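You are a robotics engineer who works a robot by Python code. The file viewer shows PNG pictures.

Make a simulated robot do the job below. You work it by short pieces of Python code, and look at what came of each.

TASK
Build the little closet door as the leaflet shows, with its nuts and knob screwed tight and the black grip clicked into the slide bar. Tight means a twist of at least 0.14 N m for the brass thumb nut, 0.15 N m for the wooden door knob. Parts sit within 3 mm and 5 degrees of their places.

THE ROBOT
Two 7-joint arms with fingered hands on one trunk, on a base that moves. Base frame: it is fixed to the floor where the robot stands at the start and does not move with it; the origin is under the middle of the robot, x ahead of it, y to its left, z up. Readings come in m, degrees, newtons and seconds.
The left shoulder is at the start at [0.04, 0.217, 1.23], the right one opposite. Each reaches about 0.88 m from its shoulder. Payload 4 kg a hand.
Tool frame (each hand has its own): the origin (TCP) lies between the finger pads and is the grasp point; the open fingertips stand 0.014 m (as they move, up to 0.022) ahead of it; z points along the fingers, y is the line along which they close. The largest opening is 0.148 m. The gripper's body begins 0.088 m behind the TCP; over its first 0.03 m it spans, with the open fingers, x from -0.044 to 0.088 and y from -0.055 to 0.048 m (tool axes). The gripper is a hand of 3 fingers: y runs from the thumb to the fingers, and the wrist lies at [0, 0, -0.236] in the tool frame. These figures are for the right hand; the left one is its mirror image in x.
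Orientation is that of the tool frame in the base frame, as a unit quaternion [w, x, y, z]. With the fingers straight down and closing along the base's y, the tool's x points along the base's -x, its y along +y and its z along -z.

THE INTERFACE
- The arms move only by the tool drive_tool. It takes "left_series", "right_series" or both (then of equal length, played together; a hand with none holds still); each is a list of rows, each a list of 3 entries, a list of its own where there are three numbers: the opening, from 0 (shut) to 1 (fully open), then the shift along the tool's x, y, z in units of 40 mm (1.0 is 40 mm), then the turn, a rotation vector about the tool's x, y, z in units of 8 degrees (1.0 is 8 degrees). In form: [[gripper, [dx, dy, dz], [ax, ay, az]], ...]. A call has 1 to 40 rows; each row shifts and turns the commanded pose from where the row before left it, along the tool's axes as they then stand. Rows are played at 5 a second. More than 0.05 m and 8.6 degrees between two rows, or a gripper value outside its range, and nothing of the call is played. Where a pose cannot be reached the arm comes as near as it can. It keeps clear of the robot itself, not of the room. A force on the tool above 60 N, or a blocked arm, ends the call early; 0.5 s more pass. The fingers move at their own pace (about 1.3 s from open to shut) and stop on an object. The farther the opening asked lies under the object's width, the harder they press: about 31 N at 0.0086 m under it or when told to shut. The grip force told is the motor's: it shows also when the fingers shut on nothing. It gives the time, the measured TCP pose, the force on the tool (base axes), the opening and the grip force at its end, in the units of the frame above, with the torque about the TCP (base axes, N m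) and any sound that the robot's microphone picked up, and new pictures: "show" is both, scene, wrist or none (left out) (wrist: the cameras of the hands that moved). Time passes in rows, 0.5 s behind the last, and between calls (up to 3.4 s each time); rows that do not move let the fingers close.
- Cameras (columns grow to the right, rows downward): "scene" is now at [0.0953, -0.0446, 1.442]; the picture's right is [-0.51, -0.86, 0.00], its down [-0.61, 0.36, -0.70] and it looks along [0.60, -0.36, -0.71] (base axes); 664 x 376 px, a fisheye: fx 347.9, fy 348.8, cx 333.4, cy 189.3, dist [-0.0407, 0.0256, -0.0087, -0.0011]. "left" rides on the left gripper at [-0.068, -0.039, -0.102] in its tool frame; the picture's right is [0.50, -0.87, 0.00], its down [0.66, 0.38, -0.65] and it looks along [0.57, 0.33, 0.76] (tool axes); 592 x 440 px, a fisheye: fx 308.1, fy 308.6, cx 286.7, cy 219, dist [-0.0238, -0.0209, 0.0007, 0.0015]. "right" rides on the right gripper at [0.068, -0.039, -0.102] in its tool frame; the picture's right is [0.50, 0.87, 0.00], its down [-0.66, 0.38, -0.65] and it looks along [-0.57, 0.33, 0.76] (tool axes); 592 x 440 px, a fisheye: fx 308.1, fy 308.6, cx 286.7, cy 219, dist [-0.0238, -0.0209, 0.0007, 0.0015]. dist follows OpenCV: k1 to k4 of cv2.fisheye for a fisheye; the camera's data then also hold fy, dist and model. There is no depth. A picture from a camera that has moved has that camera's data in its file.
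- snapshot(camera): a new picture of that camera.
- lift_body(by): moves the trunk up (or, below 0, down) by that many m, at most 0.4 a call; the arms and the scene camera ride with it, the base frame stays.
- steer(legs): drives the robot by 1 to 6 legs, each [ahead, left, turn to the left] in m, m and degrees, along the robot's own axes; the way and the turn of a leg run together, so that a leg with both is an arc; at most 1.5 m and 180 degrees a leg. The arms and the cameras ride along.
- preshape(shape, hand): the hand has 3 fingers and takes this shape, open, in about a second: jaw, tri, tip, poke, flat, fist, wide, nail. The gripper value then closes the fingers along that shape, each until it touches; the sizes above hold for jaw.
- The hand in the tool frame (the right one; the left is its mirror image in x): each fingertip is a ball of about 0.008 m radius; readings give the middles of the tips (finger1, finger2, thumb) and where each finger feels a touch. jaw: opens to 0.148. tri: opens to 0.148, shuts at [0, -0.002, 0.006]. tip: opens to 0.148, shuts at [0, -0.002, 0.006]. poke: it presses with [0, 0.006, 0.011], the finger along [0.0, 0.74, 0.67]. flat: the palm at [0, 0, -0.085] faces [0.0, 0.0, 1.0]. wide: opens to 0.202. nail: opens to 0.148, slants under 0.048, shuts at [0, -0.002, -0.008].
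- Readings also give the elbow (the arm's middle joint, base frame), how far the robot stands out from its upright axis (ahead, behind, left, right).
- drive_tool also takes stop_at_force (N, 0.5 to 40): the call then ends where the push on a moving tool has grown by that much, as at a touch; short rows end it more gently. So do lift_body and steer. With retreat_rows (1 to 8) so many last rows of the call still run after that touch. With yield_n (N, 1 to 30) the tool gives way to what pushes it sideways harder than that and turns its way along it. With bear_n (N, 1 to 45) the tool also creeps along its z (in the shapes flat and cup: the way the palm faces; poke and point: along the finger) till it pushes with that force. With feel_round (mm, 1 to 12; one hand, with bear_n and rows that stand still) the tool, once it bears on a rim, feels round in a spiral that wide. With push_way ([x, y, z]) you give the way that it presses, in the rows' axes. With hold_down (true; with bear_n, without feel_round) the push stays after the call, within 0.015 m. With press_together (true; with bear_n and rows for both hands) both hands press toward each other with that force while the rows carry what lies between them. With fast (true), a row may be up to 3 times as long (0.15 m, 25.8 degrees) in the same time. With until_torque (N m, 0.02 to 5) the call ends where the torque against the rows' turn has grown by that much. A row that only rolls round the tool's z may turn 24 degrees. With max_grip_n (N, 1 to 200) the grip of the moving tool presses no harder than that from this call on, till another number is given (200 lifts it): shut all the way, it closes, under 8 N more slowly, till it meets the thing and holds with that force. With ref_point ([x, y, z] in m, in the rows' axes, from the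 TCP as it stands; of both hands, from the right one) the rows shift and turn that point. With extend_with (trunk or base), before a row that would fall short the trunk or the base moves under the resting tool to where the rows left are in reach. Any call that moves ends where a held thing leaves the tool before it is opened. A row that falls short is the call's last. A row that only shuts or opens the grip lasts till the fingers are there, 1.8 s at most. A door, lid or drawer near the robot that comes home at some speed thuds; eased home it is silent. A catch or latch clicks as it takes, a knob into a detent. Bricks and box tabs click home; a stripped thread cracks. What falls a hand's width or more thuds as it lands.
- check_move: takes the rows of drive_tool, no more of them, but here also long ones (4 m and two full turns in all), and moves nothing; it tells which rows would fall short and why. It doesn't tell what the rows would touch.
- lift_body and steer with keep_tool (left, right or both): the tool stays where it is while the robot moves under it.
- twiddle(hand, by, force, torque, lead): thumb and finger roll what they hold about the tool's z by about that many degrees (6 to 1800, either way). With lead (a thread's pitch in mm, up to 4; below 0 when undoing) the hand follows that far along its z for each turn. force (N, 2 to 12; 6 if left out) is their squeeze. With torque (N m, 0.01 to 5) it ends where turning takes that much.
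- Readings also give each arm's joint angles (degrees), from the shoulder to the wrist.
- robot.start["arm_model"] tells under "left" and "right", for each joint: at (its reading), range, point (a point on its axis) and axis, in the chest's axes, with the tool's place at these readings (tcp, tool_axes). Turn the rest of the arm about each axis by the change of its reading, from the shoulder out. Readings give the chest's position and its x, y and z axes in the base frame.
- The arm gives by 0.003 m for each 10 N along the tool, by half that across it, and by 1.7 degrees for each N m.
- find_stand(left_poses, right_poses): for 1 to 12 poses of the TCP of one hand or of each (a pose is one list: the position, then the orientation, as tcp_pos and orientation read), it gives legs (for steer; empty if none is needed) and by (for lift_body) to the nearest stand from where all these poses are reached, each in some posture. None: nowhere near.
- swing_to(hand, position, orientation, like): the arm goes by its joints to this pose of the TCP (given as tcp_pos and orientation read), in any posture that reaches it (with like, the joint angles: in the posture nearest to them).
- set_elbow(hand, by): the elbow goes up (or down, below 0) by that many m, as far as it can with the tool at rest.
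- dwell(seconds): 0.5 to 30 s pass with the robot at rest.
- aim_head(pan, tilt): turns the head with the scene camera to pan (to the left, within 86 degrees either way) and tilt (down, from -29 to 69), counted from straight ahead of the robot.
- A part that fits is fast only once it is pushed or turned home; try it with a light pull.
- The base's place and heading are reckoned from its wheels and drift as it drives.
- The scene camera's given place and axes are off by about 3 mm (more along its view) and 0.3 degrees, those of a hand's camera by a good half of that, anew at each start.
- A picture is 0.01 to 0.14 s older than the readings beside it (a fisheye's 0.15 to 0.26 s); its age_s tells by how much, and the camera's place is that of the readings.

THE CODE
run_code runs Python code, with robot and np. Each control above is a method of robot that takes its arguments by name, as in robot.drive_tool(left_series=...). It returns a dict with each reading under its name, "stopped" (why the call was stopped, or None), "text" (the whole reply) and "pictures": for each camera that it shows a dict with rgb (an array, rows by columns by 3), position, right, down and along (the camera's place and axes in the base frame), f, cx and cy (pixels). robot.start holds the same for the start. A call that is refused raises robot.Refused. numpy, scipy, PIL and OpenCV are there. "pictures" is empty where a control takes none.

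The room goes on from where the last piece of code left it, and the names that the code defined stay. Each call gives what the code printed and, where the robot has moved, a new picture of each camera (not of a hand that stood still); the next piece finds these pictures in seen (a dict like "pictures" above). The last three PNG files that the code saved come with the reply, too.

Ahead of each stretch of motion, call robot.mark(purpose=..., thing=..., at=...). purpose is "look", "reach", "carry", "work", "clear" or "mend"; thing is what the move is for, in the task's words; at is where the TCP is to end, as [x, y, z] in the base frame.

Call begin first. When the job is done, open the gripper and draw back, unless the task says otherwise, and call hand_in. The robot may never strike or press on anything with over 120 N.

Request:
begin()

```text
The code runs in /workdir/runs/start0.
time: 0.0
left_tcp_pos: [0.4457, -0.0832, 1.1635]
left_orientation: [-0.001, 0.0, 1.0, 0.0]
left_ft_force: [0.2, 0.2, 0.2]
left_torque: [0.06, -0.03, 0.01]
left_finger_gap: 0.1479
left_grasp_force: 0.1
left_shape: jaw
left_fingertips: [[-0.0716, 0.0422, 0.0053], [0.0714, 0.0412, 0.0059], [-0.0001, -0.0815, 0.0057]]
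left_joint angles: [114.5, 0.5, -91.8, 82.2, -102.1, 111.9, -44.7]
left_elbow: [0.3749, 0.1898, 1.3815]
right_tcp_pos: [0.3488, -0.4224, 1.1315]
right_orientation: [0.0, 0.0, 1.0, 0.001]
right_ft_force: [-0.2, -0.8, -1.1]
right_torque: [0.0, 0.0, 0.0]
right_finger_gap: 0.1482
right_grasp_force: 0.0
right_shape: jaw
right_fingertips: [[0.0712, 0.0398, 0.007], [-0.0715, 0.0407, 0.006], [0.0002, -0.0814, 0.0066]]
right_joint angles: [-9.8, 113.6, 18.8, 117.7, -98.5, 103.8, 90.2]
right_elbow: [0.0961, -0.5474, 1.3782]
trunk travel left (down, up): [-0.4, 0.106]
robot x, y, heading: [0.0015, -0.0019, -0.1]
stands out: [0.54, 0.276, 0.276, 0.63]
chest position: [0.0047, -0.0026, 1.2297]
chest axes: [[1.0, 0.0, -0.0037], [0.0, 1.0, 0.0023], [0.0037, -0.0023, 1.0]]
head pan, tilt: [-30.6, 45.1]
at 0 s; pictures: scene, right, left
```

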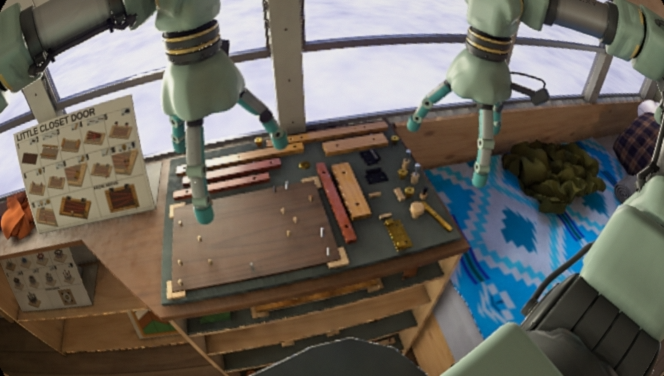

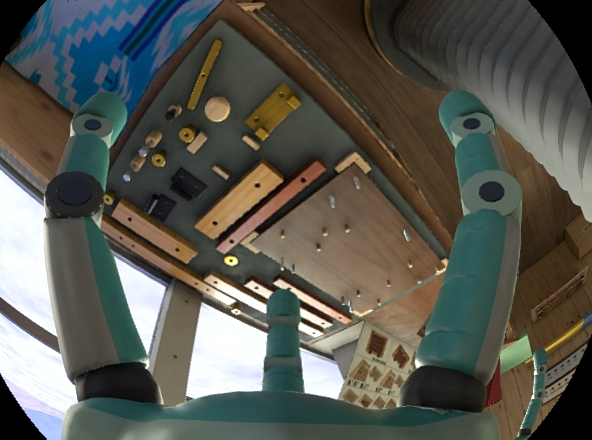

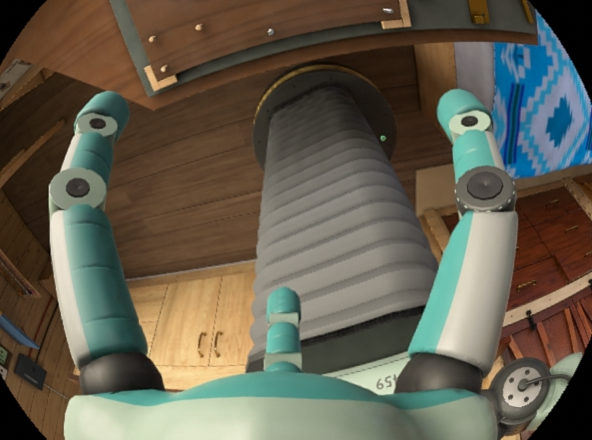

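```python
import numpy as np, cv2
from PIL import Image
print(robot.start.keys())
P=robot.start['pictures']
for k,v in P.items():
    print(k,{a:(b if a!='rgb' else b.shape) for a,b in v.items()})
def crop(img,x0,y0,x1,y1,s,name):
    im=Image.fromarray(img[y0:y1,x0:x1]).resize(((x1-x0)*s,(y1-y0)*s),Image.LANCZOS); im.save(name)
crop(P['scene']['rgb'],0,85,170,320,5,'a.png')
crop(P['scene']['rgb'],150,110,480,320,4,'b.png')
crop(P['right']['rgb'],90,20,460,400,3,'c.png')
print(robot.start['arm_model'])
```

```text
dict_keys(['stopped', 'text', 'time', 'left_tcp_pos', 'left_orientation', 'left_ft_force', 'left_torque', 'left_finger_gap', 'left_grasp_force', 'left_shape', 'left_fingertips', 'left_joint angles', 'left_elbow', 'right_tcp_pos', 'right_orientation', 'right_ft_force', 'right_torque', 'right_finger_gap', 'right_grasp_force', 'right_shape', 'right_fingertips', 'right_joint angles', 'right_elbow', 'trunk travel left (down, up)', 'robot x, y, heading', 'stands out', 'chest position', 'chest axes', 'head pan, tilt', 'pictures', 'arm_model'])
scene {'position': array([ 0.0953, -0.0446,  1.442 ]), 'right': array([-0.5095, -0.8605,  0.    ]), 'down': array([-0.6126,  0.3628, -0.7022]), 'along': array([ 0.6043, -0.3577, -0.712 ]), 'f': 347.9, 'cx': 333.4, 'cy': 189.3, 'fy': 348.8, 'dist': array([-0.0407,  0.0256, -0.0087, -0.0011]), 'model': 'fisheye', 'age_s': 0.182, 'rgb': (376, 664, 3)}
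right {'position': array([ 0.2806, -0.4621,  1.2348]), 'right': array([-0.4988,  0.8667,  0.001 ]), 'down': array([0.6554, 0.3765, 0.6548]), 'along': array([ 0.5672,  0.3273, -0.7558]), 'f': 308.1, 'cx': 286.7, 'cy': 219.0, 'fy': 308.6, 'dist': array([-0.0238, -0.0209,  0.0007,  0.0015]), 'model': 'fisheye', 'age_s': 0.197, 'rgb': (440, 592, 3)}
left {'position': array([ 0.513 , -0.1225,  1.2652]), 'right': array([-0.4973, -0.8676,  0.    ]), 'down': array([-0.6557,  0.3758,  0.6549]), 'along': array([-0.5682,  0.3256, -0.7557]), 'f': 308.1, 'cx': 286.7, 'cy': 219.0, 'fy': 308.6, 'dist': array([-0.0238, -0.0209,  0.0007,  0.0015]), 'model': 'fisheye', 'age_s': 0.174, 'rgb': (440, 592, 3)}
{'left': {'at': [114.5, 0.54, -91.82, 82.17, -102.13, 111.86, -44.72], 'range': [[-66.0, 170.0], [-23.0, 147.0], [-147.0, 147.0], [2.0, 144.0], [-164.0, 164.0], [-164.0, 164.0], [-172.0, 172.0]], 'point': [[0.0354, 0.1492, 0.0006], [0.0354, 0.2194, 0.0005], [0.1349, 0.2205, 0.0463], [0.3678, 0.1931, 0.1524], [0.4077, 0.1096, 0.1681], [0.4352, -0.0771, 0.1746], [0.4356, -0.0774, 0.1196]], 'axis': [[0.0, -1.0, 0.0023], [-0.418, 0.0021, 0.9084], [-0.9084, -0.0105, -0.418], [0.4175, 0.0296, -0.9082], [-0.1455, 0.9888, -0.0346], [0.6106, 0.6132, 0.5011], [-0.0062, 0.0048, 1.0]], 'slides': [False, False, False, False, False, False, False], 'tcp': [0.4367, -0.0783, -0.0611], 'tool_axes': [[-1.0, -0.0025, -0.0062], [-0.0024, 1.0, -0.0048], [0.0062, -0.0048, -1.0]]}, 'right': {'at': [-9.8, 113.57, 18.76, 117.7, -98.49, 103.83, 90.23], 'range': [[-66.0, 170.0], [-23.0, 147.0], [-147.0, 147.0], [2.0, 144.0], [-164.0, 164.0], [-164.0, 164.0], [-172.0, 172.0]], 'point': [[0.0354, -0.1436, 0.0013], [0.0354, -0.2138, 0.0014], [0.0427, -0.3141, 0.0449], [0.0893, -0.5443, 0.1502], [0.1794, -0.5189, 0.1566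], [0.3379, -0.417, 0.144], [0.3383, -0.4172, 0.089]], 'axis': [[0.0, -1.0, 0.0023], [-0.986, 0.0004, 0.1666], [0.0666, -0.9157, 0.3963], [-0.1725, 0.3806, 0.9085], [0.8392, 0.5397, -0.0668], [0.0001, 0.8644, -0.5028], [0.0068, -0.003, -1.0]], 'slides': [False, False, False, False, False, False, False], 'tcp': [0.3395, -0.4177, -0.0917], 'tool_axes': [[-1.0, 0.0002, -0.0068], [0.0002, 1.0, -0.003], [0.0068, -0.003, -1.0]]}}
at 0 s; pictures: a.png, b.png, c.png
```

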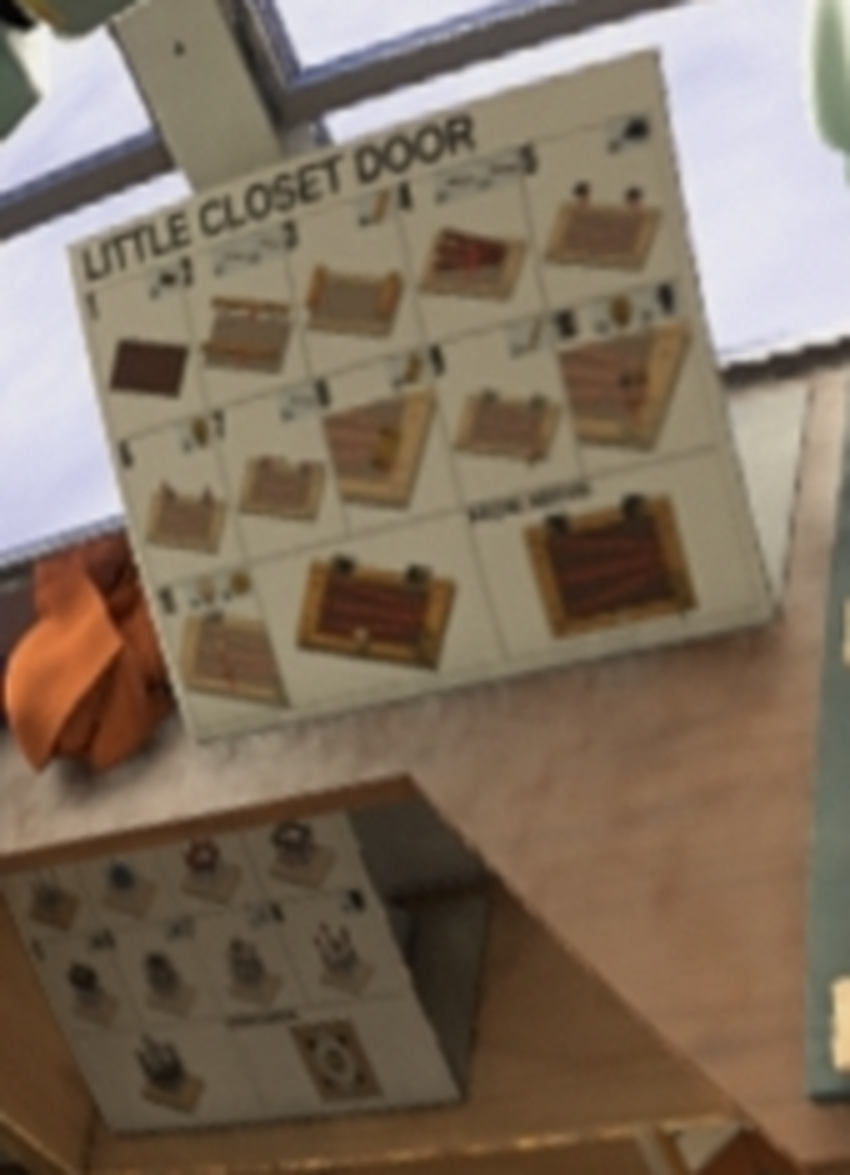

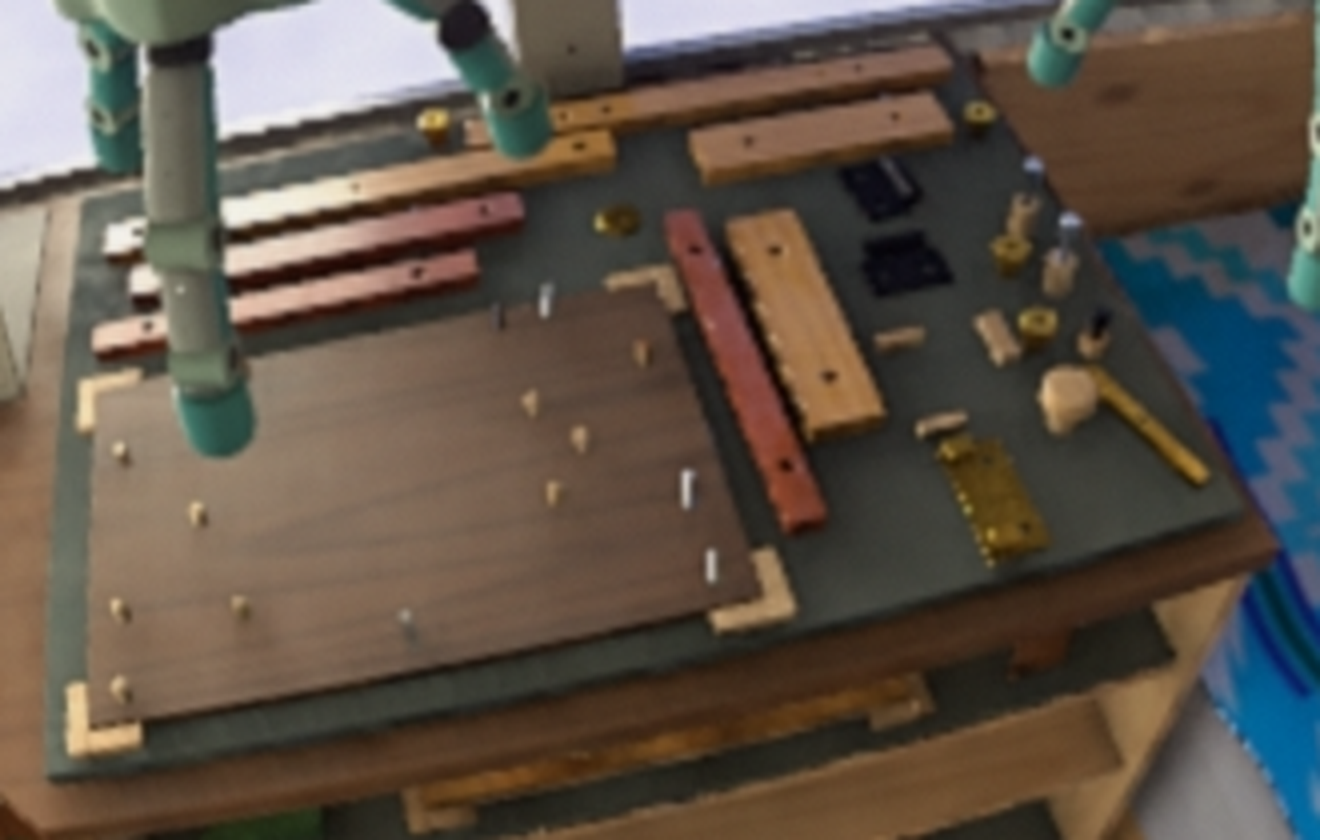

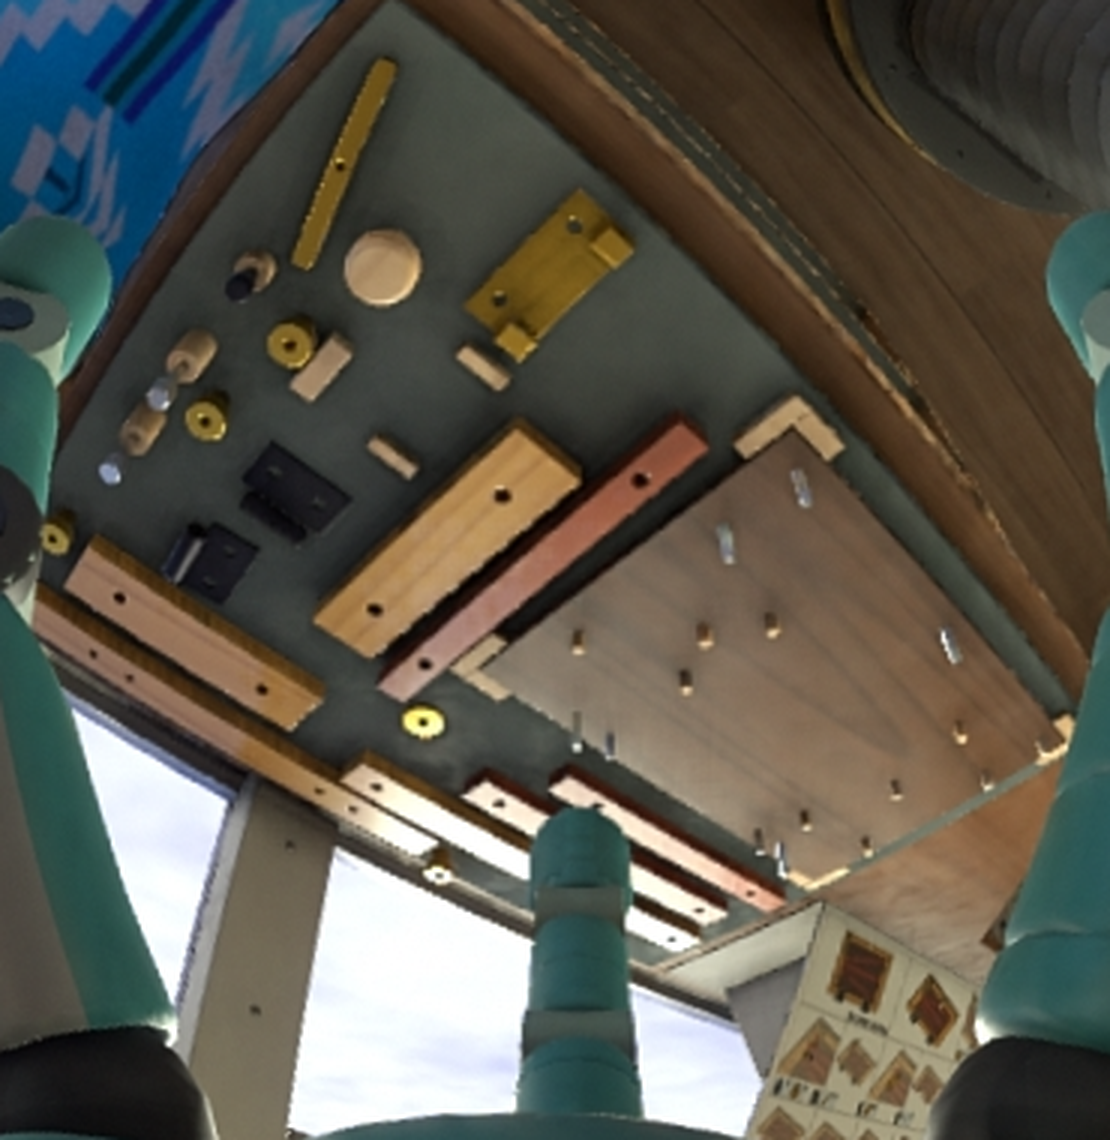

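```python
from scipy.spatial.transform import Rotation as Rot
from scipy.optimize import least_squares
np.set_printoptions(precision=4,suppress=True,linewidth=150)
def Rcam(c): 
    R=np.array([c['right'],c['down'],c['along']],float).T
    u,s,vt=np.linalg.svd(R); return u@vt
def ray(c,u,v):
    x=(u-c['cx'])/c['f']; y=(v-c['cy'])/c.get('fy',c['f'])
    rd=np.hypot(x,y); k=c['dist']; th=rd
    for i in range(20):
        t2=th*th
        f=th*(1+k[0]*t2+k[1]*t2**2+k[2]*t2**3+k[3]*t2**4)-rd
        df=1+3*k[0]*t2+5*k[1]*t2**2+7*k[2]*t2**3+9*k[3]*t2**4
        th-=f/df
    s=np.sin(th)/max(rd,1e-9)
    return Rcam(c)@np.array([x*s,y*s,np.cos(th)])
def proj(c,p):
    p=np.asarray(p,float)
    q=(p-np.asarray(c['position']))@Rcam(c)
    r=np.hypot(q[...,0],q[...,1]); th=np.arctan2(r,q[...,2]); k=c['dist']; t2=th*th
    rd=th*(1+k[0]*t2+k[1]*t2**2+k[2]*t2**3+k[3]*t2**4)
    s=rd/np.maximum(r,1e-9)
    return np.stack([c['cx']+c['f']*q[...,0]*s, c['cy']+c.get('fy',c['f'])*q[...,1]*s],-1)
def onz(c,u,v,z):
    d=ray(c,u,v); o=np.asarray(c['position']); return o+d*(z-o[2])/d[2]
def tri(obs):
    A=np.zeros((3,3));b=np.zeros(3)
    for c,u,v in obs:
        d=ray(c,u,v); M=np.eye(3)-np.outer(d,d); A+=M; b+=M@np.asarray(c['position'])
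    p=np.linalg.solve(A,b)
    return p,[np.round(np.linalg.norm(proj(c,p)-[u,v]),2) for c,u,v in obs]
S0,R0,L0=P['scene'],P['right'],P['left']
def sb(x,y): return (150+(x+.5)/4-.5,110+(y+.5)/4-.5)
def rc(x,y): return (90+(x+.5)/3-.5,20+(y+.5)/3-.5)
pairs={'stile hole near':((829,377),(502,495)),'stile hole far':((775,249),(375,609)),'red hole near':((786,465),(641,480)),'red hole far':((695,249),(425,664)),
'stile2 h1':((896,117),(119,597)),'stile2 h2':((748,141),(262,689)),'washer':((617,218),(423,721)),'nut':((1038,320),(290,344)),'knob':((1068,392),(381,268)),'matcorner':((1245,515),(395,2)),'jig':((795,603),(797,397))}
for k,(a,b) in pairs.items(): print(k,tri([(S0,*sb(*a)),(R0,*rc(*b))]))
def sa(x,y): return ((x+.5)/5-.5,85+(y+.5)/5-.5)
print('leaf corner',tri([(S0,*sa(778,620)),(R0,*rc(824,903))]))
```

```text
stile hole near (array([ 0.5348, -0.3677,  0.8445]), [np.float64(0.34), np.float64(0.51)])
stile hole far (array([ 0.6411, -0.3971,  0.8463]), [np.float64(0.02), np.float64(0.03)])
red hole near (array([ 0.4913, -0.3111,  0.8455]), [np.float64(0.25), np.float64(0.36)])
red hole far (array([ 0.6681, -0.3541,  0.8454]), [np.float64(0.04), np.float64(0.06)])
stile2 h1 (array([ 0.7172, -0.5462,  0.845 ]), [np.float64(0.06), np.float64(0.09)])
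stile2 h2 (array([ 0.7435, -0.4388,  0.8472]), [np.float64(0.04), np.float64(0.06)])
washer (array([ 0.7326, -0.3308,  0.8325]), [np.float64(0.23), np.float64(0.3)])
nut (array([ 0.5003, -0.4966,  0.8544]), [np.float64(0.11), np.float64(0.2)])
knob (array([ 0.4443, -0.4724,  0.8576]), [np.float64(0.31), np.float64(0.55)])
matcorner (array([ 0.3361, -0.5248,  0.826 ]), [np.float64(1.58), np.float64(2.68)])
jig (array([ 0.4137, -0.269 ,  0.8412]), [np.float64(0.18), np.float64(0.25)])
leaf corner (array([0.8013, 0.0825, 0.8211]), [np.float64(0.42), np.float64(0.4)])
at 0 s; pictures: none, as the robot has not moved
```

```python
def avg(cam,n=8):
    ps=[robot.snapshot(camera=cam)['pictures'][cam] for i in range(n)]
    c=dict(ps[-1]); c['rgb']=np.clip(np.mean([p['rgb'].astype(float) for p in ps],0),0,255).round().astype(np.uint8)
    c['position']=np.mean([p['position'] for p in ps],0)
    return c
def ortho(c,x0,x1,y0,y1,z,res=0.0005,name=None,grid=0.05,gain=1.0):
    # picture up = +x, left = +y
    xs=np.arange(x1,x0,-res); ys=np.arange(y1,y0,-res)
    X,Y=np.meshgrid(xs,ys,indexing='ij')
    uv=proj(c,np.stack([X,Y,np.full_like(X,z)],-1)).astype(np.float32)
    im=cv2.remap(c['rgb'],uv[...,0],uv[...,1],cv2.INTER_CUBIC)
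    if gain!=1: im=np.clip(255*(im/255.)**(1/gain),0,255).astype(np.uint8)
    im=np.ascontiguousarray(im)
    if grid:
        for x in np.arange(np.ceil(x0/grid)*grid,x1,grid):
            r=int(round((x1-x)/res)); cv2.line(im,(0,r),(12,r),(255,255,0),1); cv2.putText(im,'%.3f'%x,(14,r+4),0,0.4,(255,255,0),1)
        for y in np.arange(np.ceil(y0/grid)*grid,y1,grid):
            r=int(round((y1-y)/res)); cv2.line(im,(r,0),(r,12),(255,255,0),1); cv2.putText(im,'%.3f'%y,(r-20,24),0,0.4,(255,255,0),1)
    if name: Image.fromarray(im).save(name)
    return im
S1=avg('scene');R1=avg('right');L1=avg('left')
ortho(S1,0.3,0.92,-0.68,0.15,0.84,0.0006,'a.png')
ortho(R1,0.3,0.92,-0.68,0.15,0.84,0.0006,'b.png')
crop(S1['rgb'],5,90,165,240,8,'c.png')
print(robot.snapshot(camera='scene')['text'])
```

```text
taken
at 0 s; pictures: a.png, b.png, c.png
```

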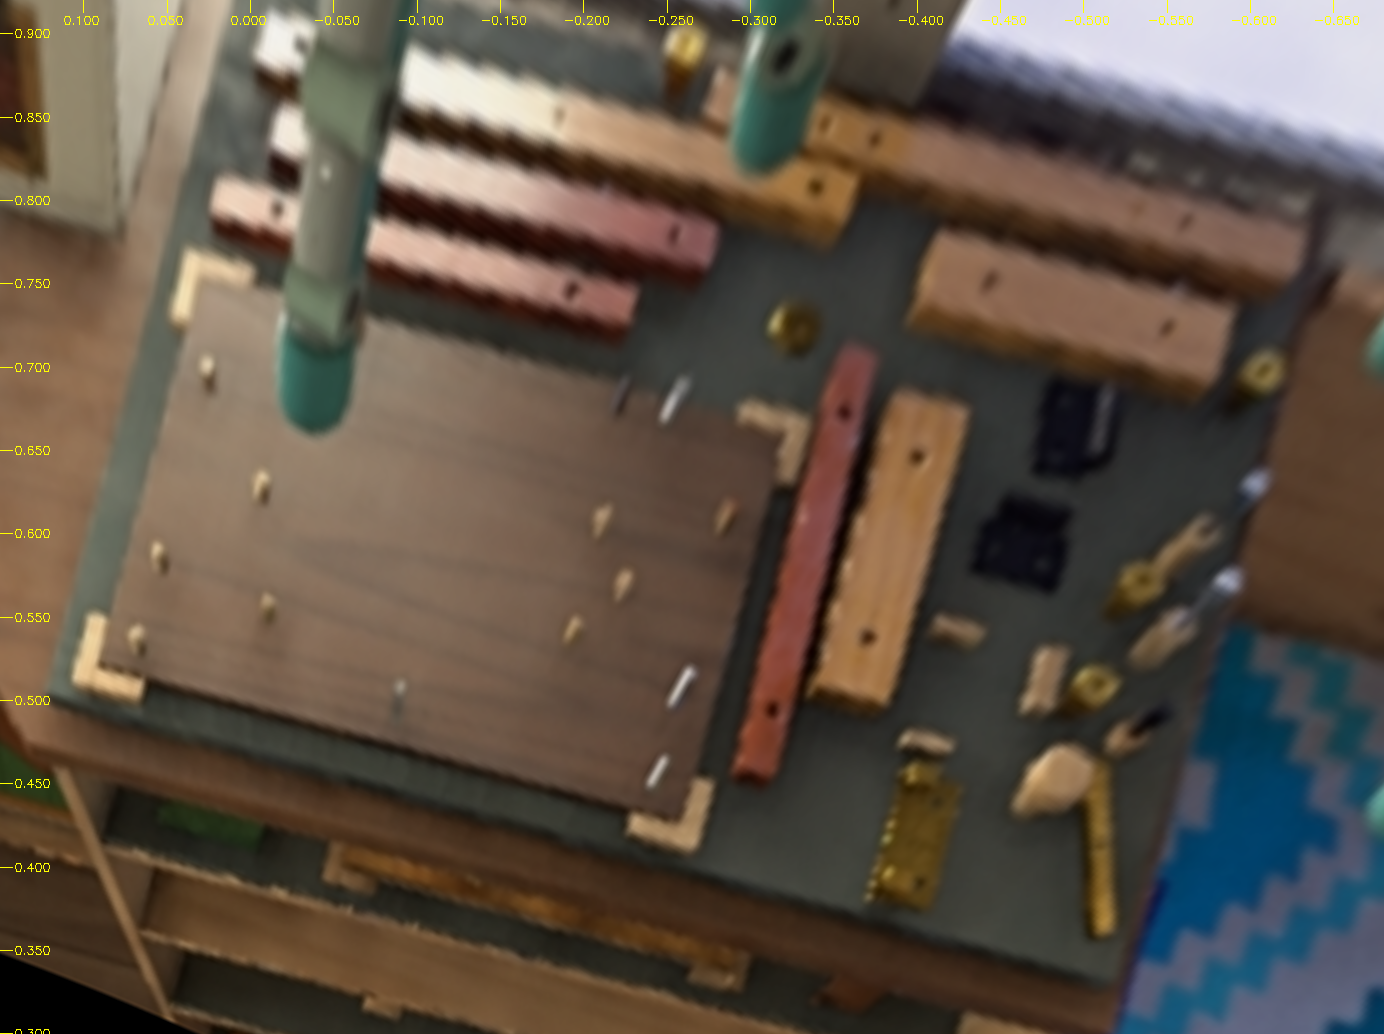

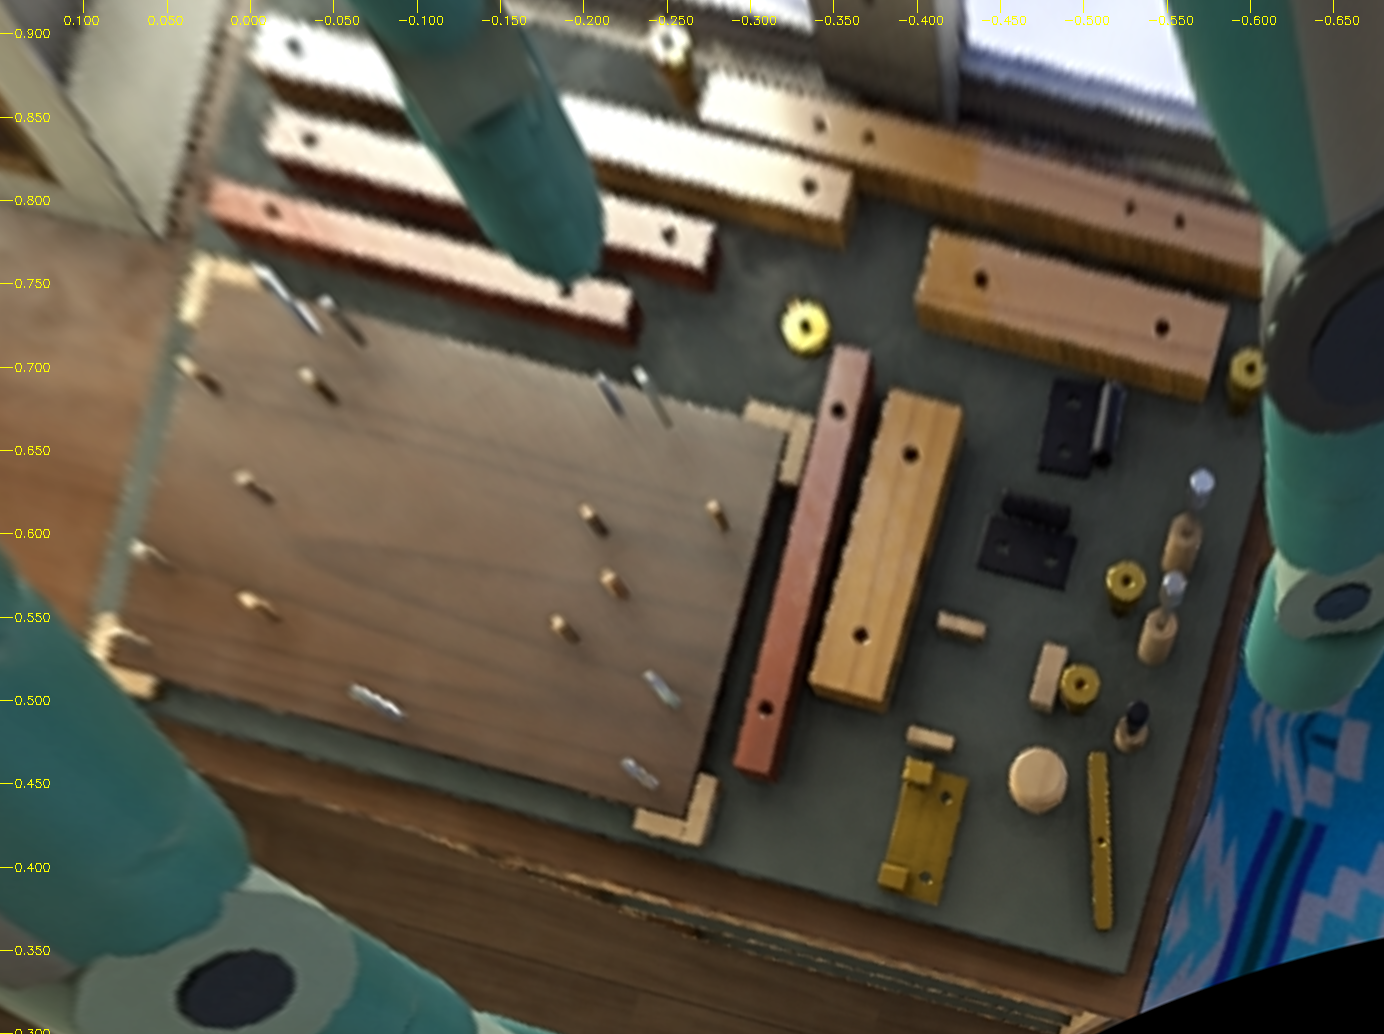

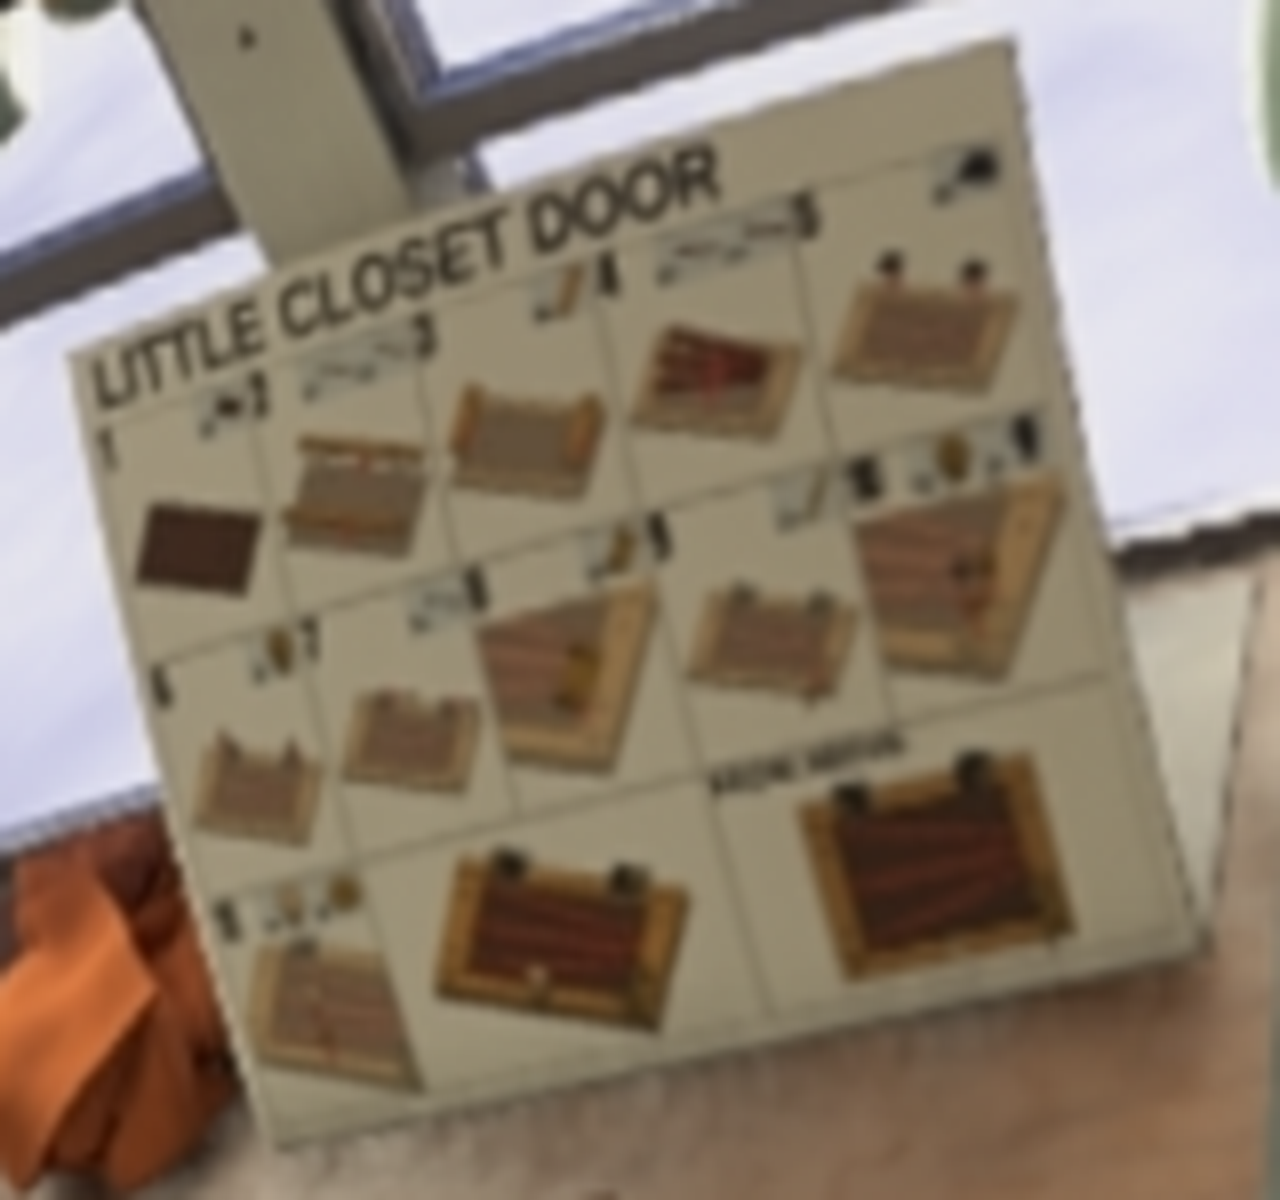

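```python
def sc(x,y): return (5+(x+.5)/8-.5,90+(y+.5)/8-.5)
cs=[sc(1207,945),sc(275,1152),sc(68,355),sc(1014,35)] # BR,BL,TL,TR
def model(p):
    BR=np.array([p[0],p[1],0.822]); a=p[2]; w=p[3]; h=p[4]; t=p[5]
    u=np.array([-np.sin(a),np.cos(a),0]); n=np.array([np.cos(a),np.sin(a),0])
    up=n*np.sin(t)+np.array([0,0,1])*np.cos(t)
    return np.array([BR,BR+u*w,BR+u*w+up*h,BR+up*h])
r=least_squares(lambda p:(proj(S1,model(p))-np.array(cs)).ravel(),[0.8,0.08,0,0.3,0.3,0.3])
LF=model(r.x); print(r.x,np.degrees(r.x[[2,5]]),r.fun,LF)
def q2R(q): return Rot.from_quat([q[1],q[2],q[3],q[0]]).as_matrix()
def R2q(R):
    q=Rot.from_matrix(R).as_quat(); return [float(q[3]),float(q[0]),float(q[1]),float(q[2])]
CAM={'left':(np.array([-0.068,-0.039,-0.102]),None),'right':(np.array([0.068,-0.039,-0.102]),None)}
for h,c in (('left',L0),('right',R0)):
    Rt=q2R(robot.start[h+'_orientation']); pt=np.array(robot.start[h+'_tcp_pos'])
    CAM[h]=(Rt.T@(c['position']-pt),Rt.T@Rcam(c)); print(CAM[h])
print(robot.start['text'])
```

```text
[ 0.8011  0.0809 -0.2587  0.4247  0.3035  0.5235] [-14.8203  29.9963] [ 0.0455  0.126  -0.0447 -0.1439  0.1066  0.2288 -0.0761 -0.2065] [[0.8011 0.0809 0.822 ]
 [0.9097 0.4915 0.822 ]
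 [1.0564 0.4527 1.0848]
 [0.9478 0.0421 1.0848]]
(array([-0.0671, -0.0393, -0.1018]), array([[ 0.4973,  0.657 ,  0.5667],
       [-0.8676,  0.3758,  0.3256],
       [ 0.001 , -0.6536,  0.7569]]))
(array([ 0.0682, -0.0395, -0.1034]), array([[ 0.4988, -0.6554, -0.5672],
       [ 0.8667,  0.3778,  0.3258],
       [ 0.0008, -0.6541,  0.7564]]))
time: 0.0
left_tcp_pos: [0.4457, -0.0832, 1.1635]
left_orientation: [-0.001, 0.0, 1.0, 0.0]
left_ft_force: [0.2, 0.2, 0.2]
left_torque: [0.06, -0.03, 0.01]
left_finger_gap: 0.1479
left_grasp_force: 0.1
left_shape: jaw
left_fingertips: [[-0.0716, 0.0422, 0.0053], [0.0714, 0.0412, 0.0059], [-0.0001, -0.0815, 0.0057]]
left_joint angles: [114.5, 0.5, -91.8, 82.2, -102.1, 111.9, -44.7]
left_elbow: [0.3749, 0.1898, 1.3815]
right_tcp_pos: [0.3488, -0.4224, 1.1315]
right_orientation: [0.0, 0.0, 1.0, 0.001]
right_ft_force: [-0.2, -0.8, -1.1]
right_torque: [0.0, 0.0, 0.0]
right_finger_gap: 0.1482
right_grasp_force: 0.0
right_shape: jaw
right_fingertips: [[0.0712, 0.0398, 0.007], [-0.0715, 0.0407, 0.006], [0.0002, -0.0814, 0.0066]]
right_joint angles: [-9.8, 113.6, 18.8, 117.7, -98.5, 103.8, 90.2]
right_elbow: [0.0961, -0.5474, 1.3782]
trunk travel left (down, up): [-0.4, 0.106]
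robot x, y, heading: [0.0015, -0.0019, -0.1]
stands out: [0.54, 0.276, 0.276, 0.63]
chest position: [0.0047, -0.0026, 1.2297]
chest axes: [[1.0, 0.0, -0.0037], [0.0, 1.0, 0.0023], [0.0037, -0.0023, 1.0]]
head pan, tilt: [-30.6, 45.1]
at 0 s; pictures: none, as the robot has not moved
```

```python
AM=robot.start['arm_model']
def fk(h,q,chest=None,full=False):
    m=AM[h]; R=np.eye(3); t=np.zeros(3); pts=[]
    for i in range(7):
        ax=np.array(m['axis'][i]); ax=ax/np.linalg.norm(ax); p=np.array(m['point'][i])
        pts.append(R@p+t)
        Ri=Rot.from_rotvec(ax*np.radians(q[i]-m['at'][i])).as_matrix()
        t=t+R@(p-Ri@p); R=R@Ri
    p=R@np.array(m['tcp'])+t; Rt=R@np.array(m['tool_axes']).T
    if chest is not None:
        p=chest[0]+chest[1]@p; Rt=chest[1]@Rt; pts=[chest[0]+chest[1]@x for x in pts]
    return (p,Rt,np.array(pts)) if full else (p,Rt)
def chest_of(r): return (np.array(r['chest position']),np.array(r['chest axes']).T)
def Rz(d): return Rot.from_euler('z',d,degrees=True).as_matrix()
def ik(h,p,R,q0,chest,w=0.002):
    rg=np.array(AM[h]['range'],float); q0=np.clip(np.array(q0,float),rg[:,0]+2.1,rg[:,1]-2.1)
    def f(q):
        pp,RR=fk(h,q,chest)
        return np.r_[(pp-p)*10,Rot.from_matrix(RR@R.T).as_rotvec()*2,np.radians(q-q0)*w]
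    r=least_squares(f,q0,bounds=(rg[:,0]+2,rg[:,1]-2),max_nfev=60)
    return r.x,np.linalg.norm(r.fun[:3])/10,np.degrees(np.linalg.norm(r.fun[3:6])/2)
for h in AM:
    p,R,pts=fk(h,AM[h]['at'],chest_of(robot.start),True); print(p,R,pts,np.linalg.norm(np.diff(pts,axis=0),axis=1))
def down(yaw):
    # fingers straight down; yaw = heading of tool +y minus 90 (0 = start pose)
    return Rz(yaw)@np.diag([-1.,1,-1])
TA=-14.8; RT=Rz(TA)
def T2B(a,l,z=0): return RT@np.array([a,l,z])
def B2T(p): return RT.T@np.array(p)
for nm,p in dict(farrail=(0.82,-0.45,.84),rail=(0.85,-0.18,.84),nutfar=(0.865,-0.25,.84),nutR=(0.69,-0.595,.84),bar=(0.415,-0.51,.84),edge1=(0.47,0.13,.82),edge2=(0.31,-0.53,.82)).items(): print(nm,B2T(p))
print(robot.find_stand(right_poses=[[0.82,-0.45,0.84]+R2q(down(-105))]))
print(robot.find_stand(right_poses=[[0.865,-0.25,0.85]+R2q(down(-105))]))
print(robot.find_stand(left_poses=[[0.85,-0.18,0.84]+R2q(down(-105))]))
```

```text
[ 0.4412 -0.0808  1.1668] [[-1.     -0.0024  0.0025]
 [-0.0025  1.     -0.0025]
 [-0.0025 -0.0025 -1.    ]] [[ 0.0401  0.1466  1.2305]
 [ 0.0401  0.2168  1.2306]
 [ 0.1398  0.2178  1.276 ]
 [ 0.3731  0.1901  1.3812]
 [ 0.413   0.1066  1.3965]
 [ 0.4405 -0.0801  1.4025]
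 [ 0.4407 -0.0803  1.3475]] [0.0702 0.1095 0.2574 0.0939 0.1888 0.055 ]
[ 0.3439 -0.4201  1.1358] [[-1.      0.0002  0.0031]
 [ 0.0002  1.     -0.0007]
 [-0.0031 -0.0007 -1.    ]] [[ 0.0401 -0.1462  1.2305]
 [ 0.0401 -0.2164  1.2305]
 [ 0.0476 -0.3168  1.2737]
 [ 0.0946 -0.5472  1.3783]
 [ 0.1847 -0.5219  1.3844]
 [ 0.3431 -0.4199  1.3715]
 [ 0.3433 -0.42    1.3165]] [0.0702 0.1096 0.2574 0.0938 0.1889 0.055 ]
farrail [ 0.9077 -0.2256  0.84  ]
rail [0.8678 0.0431 0.84  ]
nutfar [ 0.9002 -0.0207  0.84  ]
nutR [ 0.8191 -0.399   0.84  ]
bar [ 0.5315 -0.3871  0.84  ]
edge1 [0.4212 0.2457 0.82  ]
edge2 [ 0.4351 -0.4332  0.82  ]
{'stopped': None, 'text': 'legs: [[0.15, 0.0, 0.0], [0.0, 0.0, 30.0]]\nby: -0.1', 'legs': [[0.15, 0.0, 0.0], [0.0, 0.0, 30.0]], 'by': -0.1, 'pictures': {}}
{'stopped': None, 'text': 'legs: [[0.15, 0.0, 0.0], [0.0, 0.0, 60.0]]\nby: -0.1', 'legs': [[0.15, 0.0, 0.0], [0.0, 0.0, 60.0]], 'by': -0.1, 'pictures': {}}
{'stopped': None, 'text': 'legs: [[0.15, 0.0, 0.0], [0.0, 0.0, -90.0]]\nby: -0.1', 'legs': [[0.15, 0.0, 0.0], [0.0, 0.0, -90.0]], 'by': -0.1, 'pictures': {}}
at 0 s; pictures: scene
```

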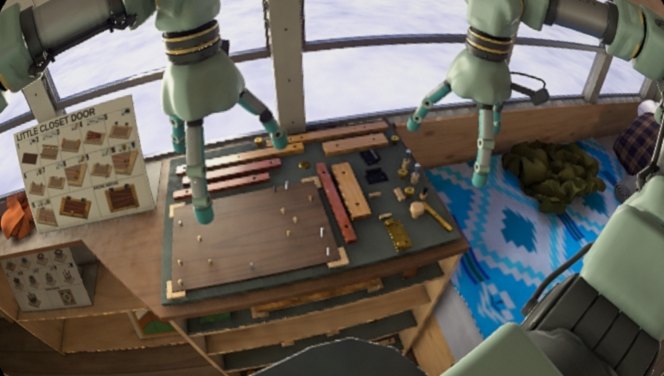

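```python
crop(S1['rgb'],130,220,500,376,4,'a.png')
crop(L1['rgb'],60,0,592,200,3,'b.png')
for (u,v) in [(152,110),(300,55),(420,42),(535,45)]: print('L edge',B2T(onz(L1,u,v,0.822)))
for (u,v) in [(163,319),(300,290),(469,247)]: print('S edge',B2T(onz(S1,u,v,0.822)))
```

```text
L edge [0.4352 0.2608 0.822 ]
L edge [0.4456 0.0152 0.822 ]
L edge [ 0.4372 -0.1658  0.822 ]
L edge [ 0.4348 -0.4167  0.822 ]
S edge [0.4293 0.2514 0.822 ]
S edge [ 0.4383 -0.0441  0.822 ]
S edge [ 0.4297 -0.4332  0.822 ]
at 0 s; pictures: a.png, b.png
```

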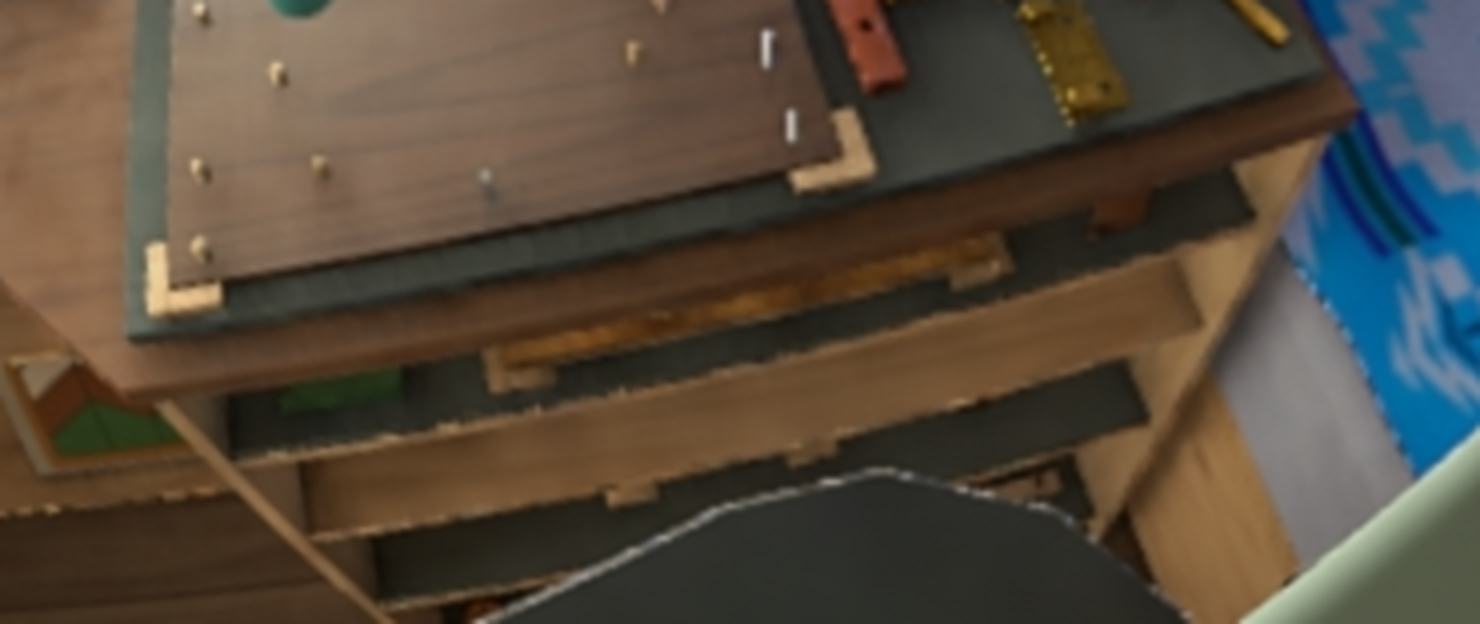

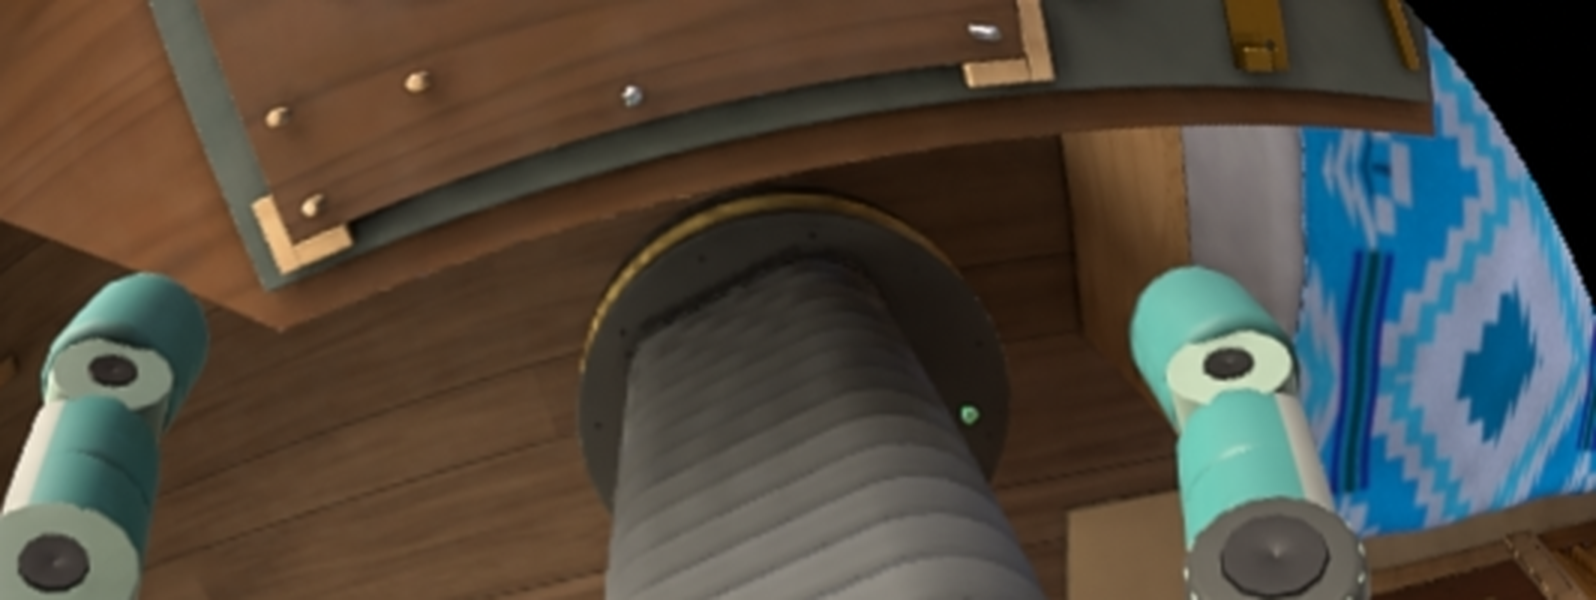

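```python
def chest_at(a,l,hd,z):
    p=T2B(a,l,z); return (p+Rz(TA+hd)@np.array([0.003,0,0]),Rz(TA+hd))
def dT(yaw): return down(yaw+TA)   # yaw in table frame
tests={'farrail':(0.908,-0.226,0.84,-90),'rail':(0.868,0.043,0.84,-90),'nutfar':(0.90,-0.02,0.85,-90),'nutR':(0.82,-0.40,.85,-90),'bar':(0.53,-0.387,.835,0),'lstile':(0.61,0.2,.85,0),'nearrail':(0.50,0.04,.85,-90),'farL':(0.72,0.15,.86,-90),'latch':(0.52,-0.1,.86,0),'hi':(0.868,0.043,0.92,-90)}
qR0=np.array(robot.start['right_joint angles']); qL0=np.array(robot.start['left_joint angles'])
for hd,l0,z in [(30,-0.02,1.13),(40,-0.02,1.13),(50,-0.04,1.13)]:
    ch=chest_at(0.135,l0,hd,z); print('hd',hd,'shoulder',B2T(ch[0]+ch[1]@np.array([0.0354,-0.2138,0])))
    for k,(a,l,zz,yw) in tests.items():
        q,e,er=ik('right',T2B(a,l,zz),dT(yw),qR0,ch)
        print('  ',k,np.round(q),round(e,4),round(er,1),B2T(fk('right',q,ch,True)[2][3]))
```

```text
hd 30 shoulder [ 0.2752 -0.186   1.13  ]
   farrail [-64. 143.  -3.  60. -31.  54. 170.] 0.0246 6.4 [ 0.6227 -0.2426  1.2327]
   rail [-64. 145.  16.  73. -19.  40. 170.] 0.0644 26.9 [ 0.6235 -0.2186  1.2402]
   nutfar [-64. 145.  13.  65. -26.  50. 170.] 0.0553 20.6 [ 0.6236 -0.2198  1.2395]
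   nutR [  47.   72.  -34.   61. -148.  119.  151.] 0.0 0.0 [ 0.5428 -0.4267  1.0629]
   bar [  19.  122.  -69.  131. -105.   43.  127.] 0.0 0.0 [ 0.3985 -0.4899  1.2947]
   lstile [-64. 145.  49. 111. -88.  46. 170.] 0.0943 20.1 [ 0.6205 -0.2066  1.2521]
   nearrail [-64. 145.  48. 136. 102. -59. 140.] 0.0222 5.8 [ 0.6207 -0.2069  1.2515]
   farL [-64. 145.  45. 100. 120. -51.  96.] 0.0672 16.2 [ 0.621  -0.2075  1.2505]
   latch [ -64.  118.   49.  142. -116.   81.  170.] 0.0112 4.1 [ 0.5866 -0.367   1.1985]
   hi [-64. 145.  28.  59. -41.  68. 170.] 0.0549 24.6 [ 0.6229 -0.2136  1.2436]
hd 40 shoulder [ 0.3018 -0.1591  1.13  ]
   farrail [  57.   61.  -33.   48. -162.  122.  155.] 0.0 0.0 [ 0.6361 -0.2842  1.0482]
   rail [-64. 145.   3.  66. -17.  52. 170.] 0.0323 17.2 [ 0.6518 -0.1366  1.2376]
   nutfar [-64. 145.  -2.  60. -21.  58. 170.] 0.0241 10.5 [ 0.6522 -0.1391  1.2368]
   nutR [ -24.   82.   28.   66. -134.  111.  157.] 0.0 0.0 [ 0.5424 -0.4318  1.0865]
   bar [  34.  130.  -92.  132. -104.   37.  123.] 0.0 0.0 [ 0.4024 -0.4647  1.3068]
   lstile [-64. 145.  45. 107. -86.  54. 170.] 0.0475 11.4 [ 0.6462 -0.1203  1.2504]
   nearrail [-62. 145.  41. 141.  97. -61. 155.] 0.0 0.0 [ 0.6432 -0.1247  1.26  ]
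   farL [-64. 145.  40.  93. 129. -60.  98.] 0.0209 5.7 [ 0.6472 -0.1218  1.2481]
   latch [ -53.  108.   36.  142. -114.   83.  170.] 0.021 7.1 [ 0.6125 -0.344   1.1911]
   hi [-64. 145.  15.  50. -42.  81. 170.] 0.0271 14.7 [ 0.6507 -0.1311  1.2399]
hd 50 shoulder [ 0.3235 -0.148   1.13  ]
   farrail [  30.   73.  -13.   58. -153.  120.  162.] 0.0 0.0 [ 0.6425 -0.3096  1.0513]
   rail [  68.   47.  -46.   45. -162.  130.  170.] 0.0126 8.1 [ 0.6801 -0.1173  1.0528]
   nutfar [  64.   55.  -42.   51. -162.  128.  170.] 0.0051 3.5 [ 0.6806 -0.1686  1.0521]
   nutR [  6. 112. -65.  72. -55.  59. 162.] 0.0 0.0 [ 0.5914 -0.3712  1.2438]
   bar [  37.  137. -108.  133. -104.   29.  125.] 0.0 0.0 [ 0.4262 -0.4422  1.3241]
   lstile [-64. 145.  41. 102. -83.  60. 170.] 0.0166 5.6 [ 0.6569 -0.0511  1.2485]
   nearrail [-53. 145.  26. 142.  94. -49. 155.] 0.0071 2.4 [ 0.6433 -0.0755  1.2948]
   farL [-50. 145.  -1. 111.  28.   1. 170.] 0.0318 24.6 [ 0.6429 -0.0932  1.3023]
   latch [  66.   89.  -78.  142. -120.  100.  161.] 0.0308 10.4 [ 0.624  -0.3576  1.125 ]
   hi [-63. 145.  -4.  47. -31.  85. 170.] 0.0168 9.4 [ 0.6642 -0.0702  1.2413]
at 0 s; pictures: none, as the robot has not moved
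```

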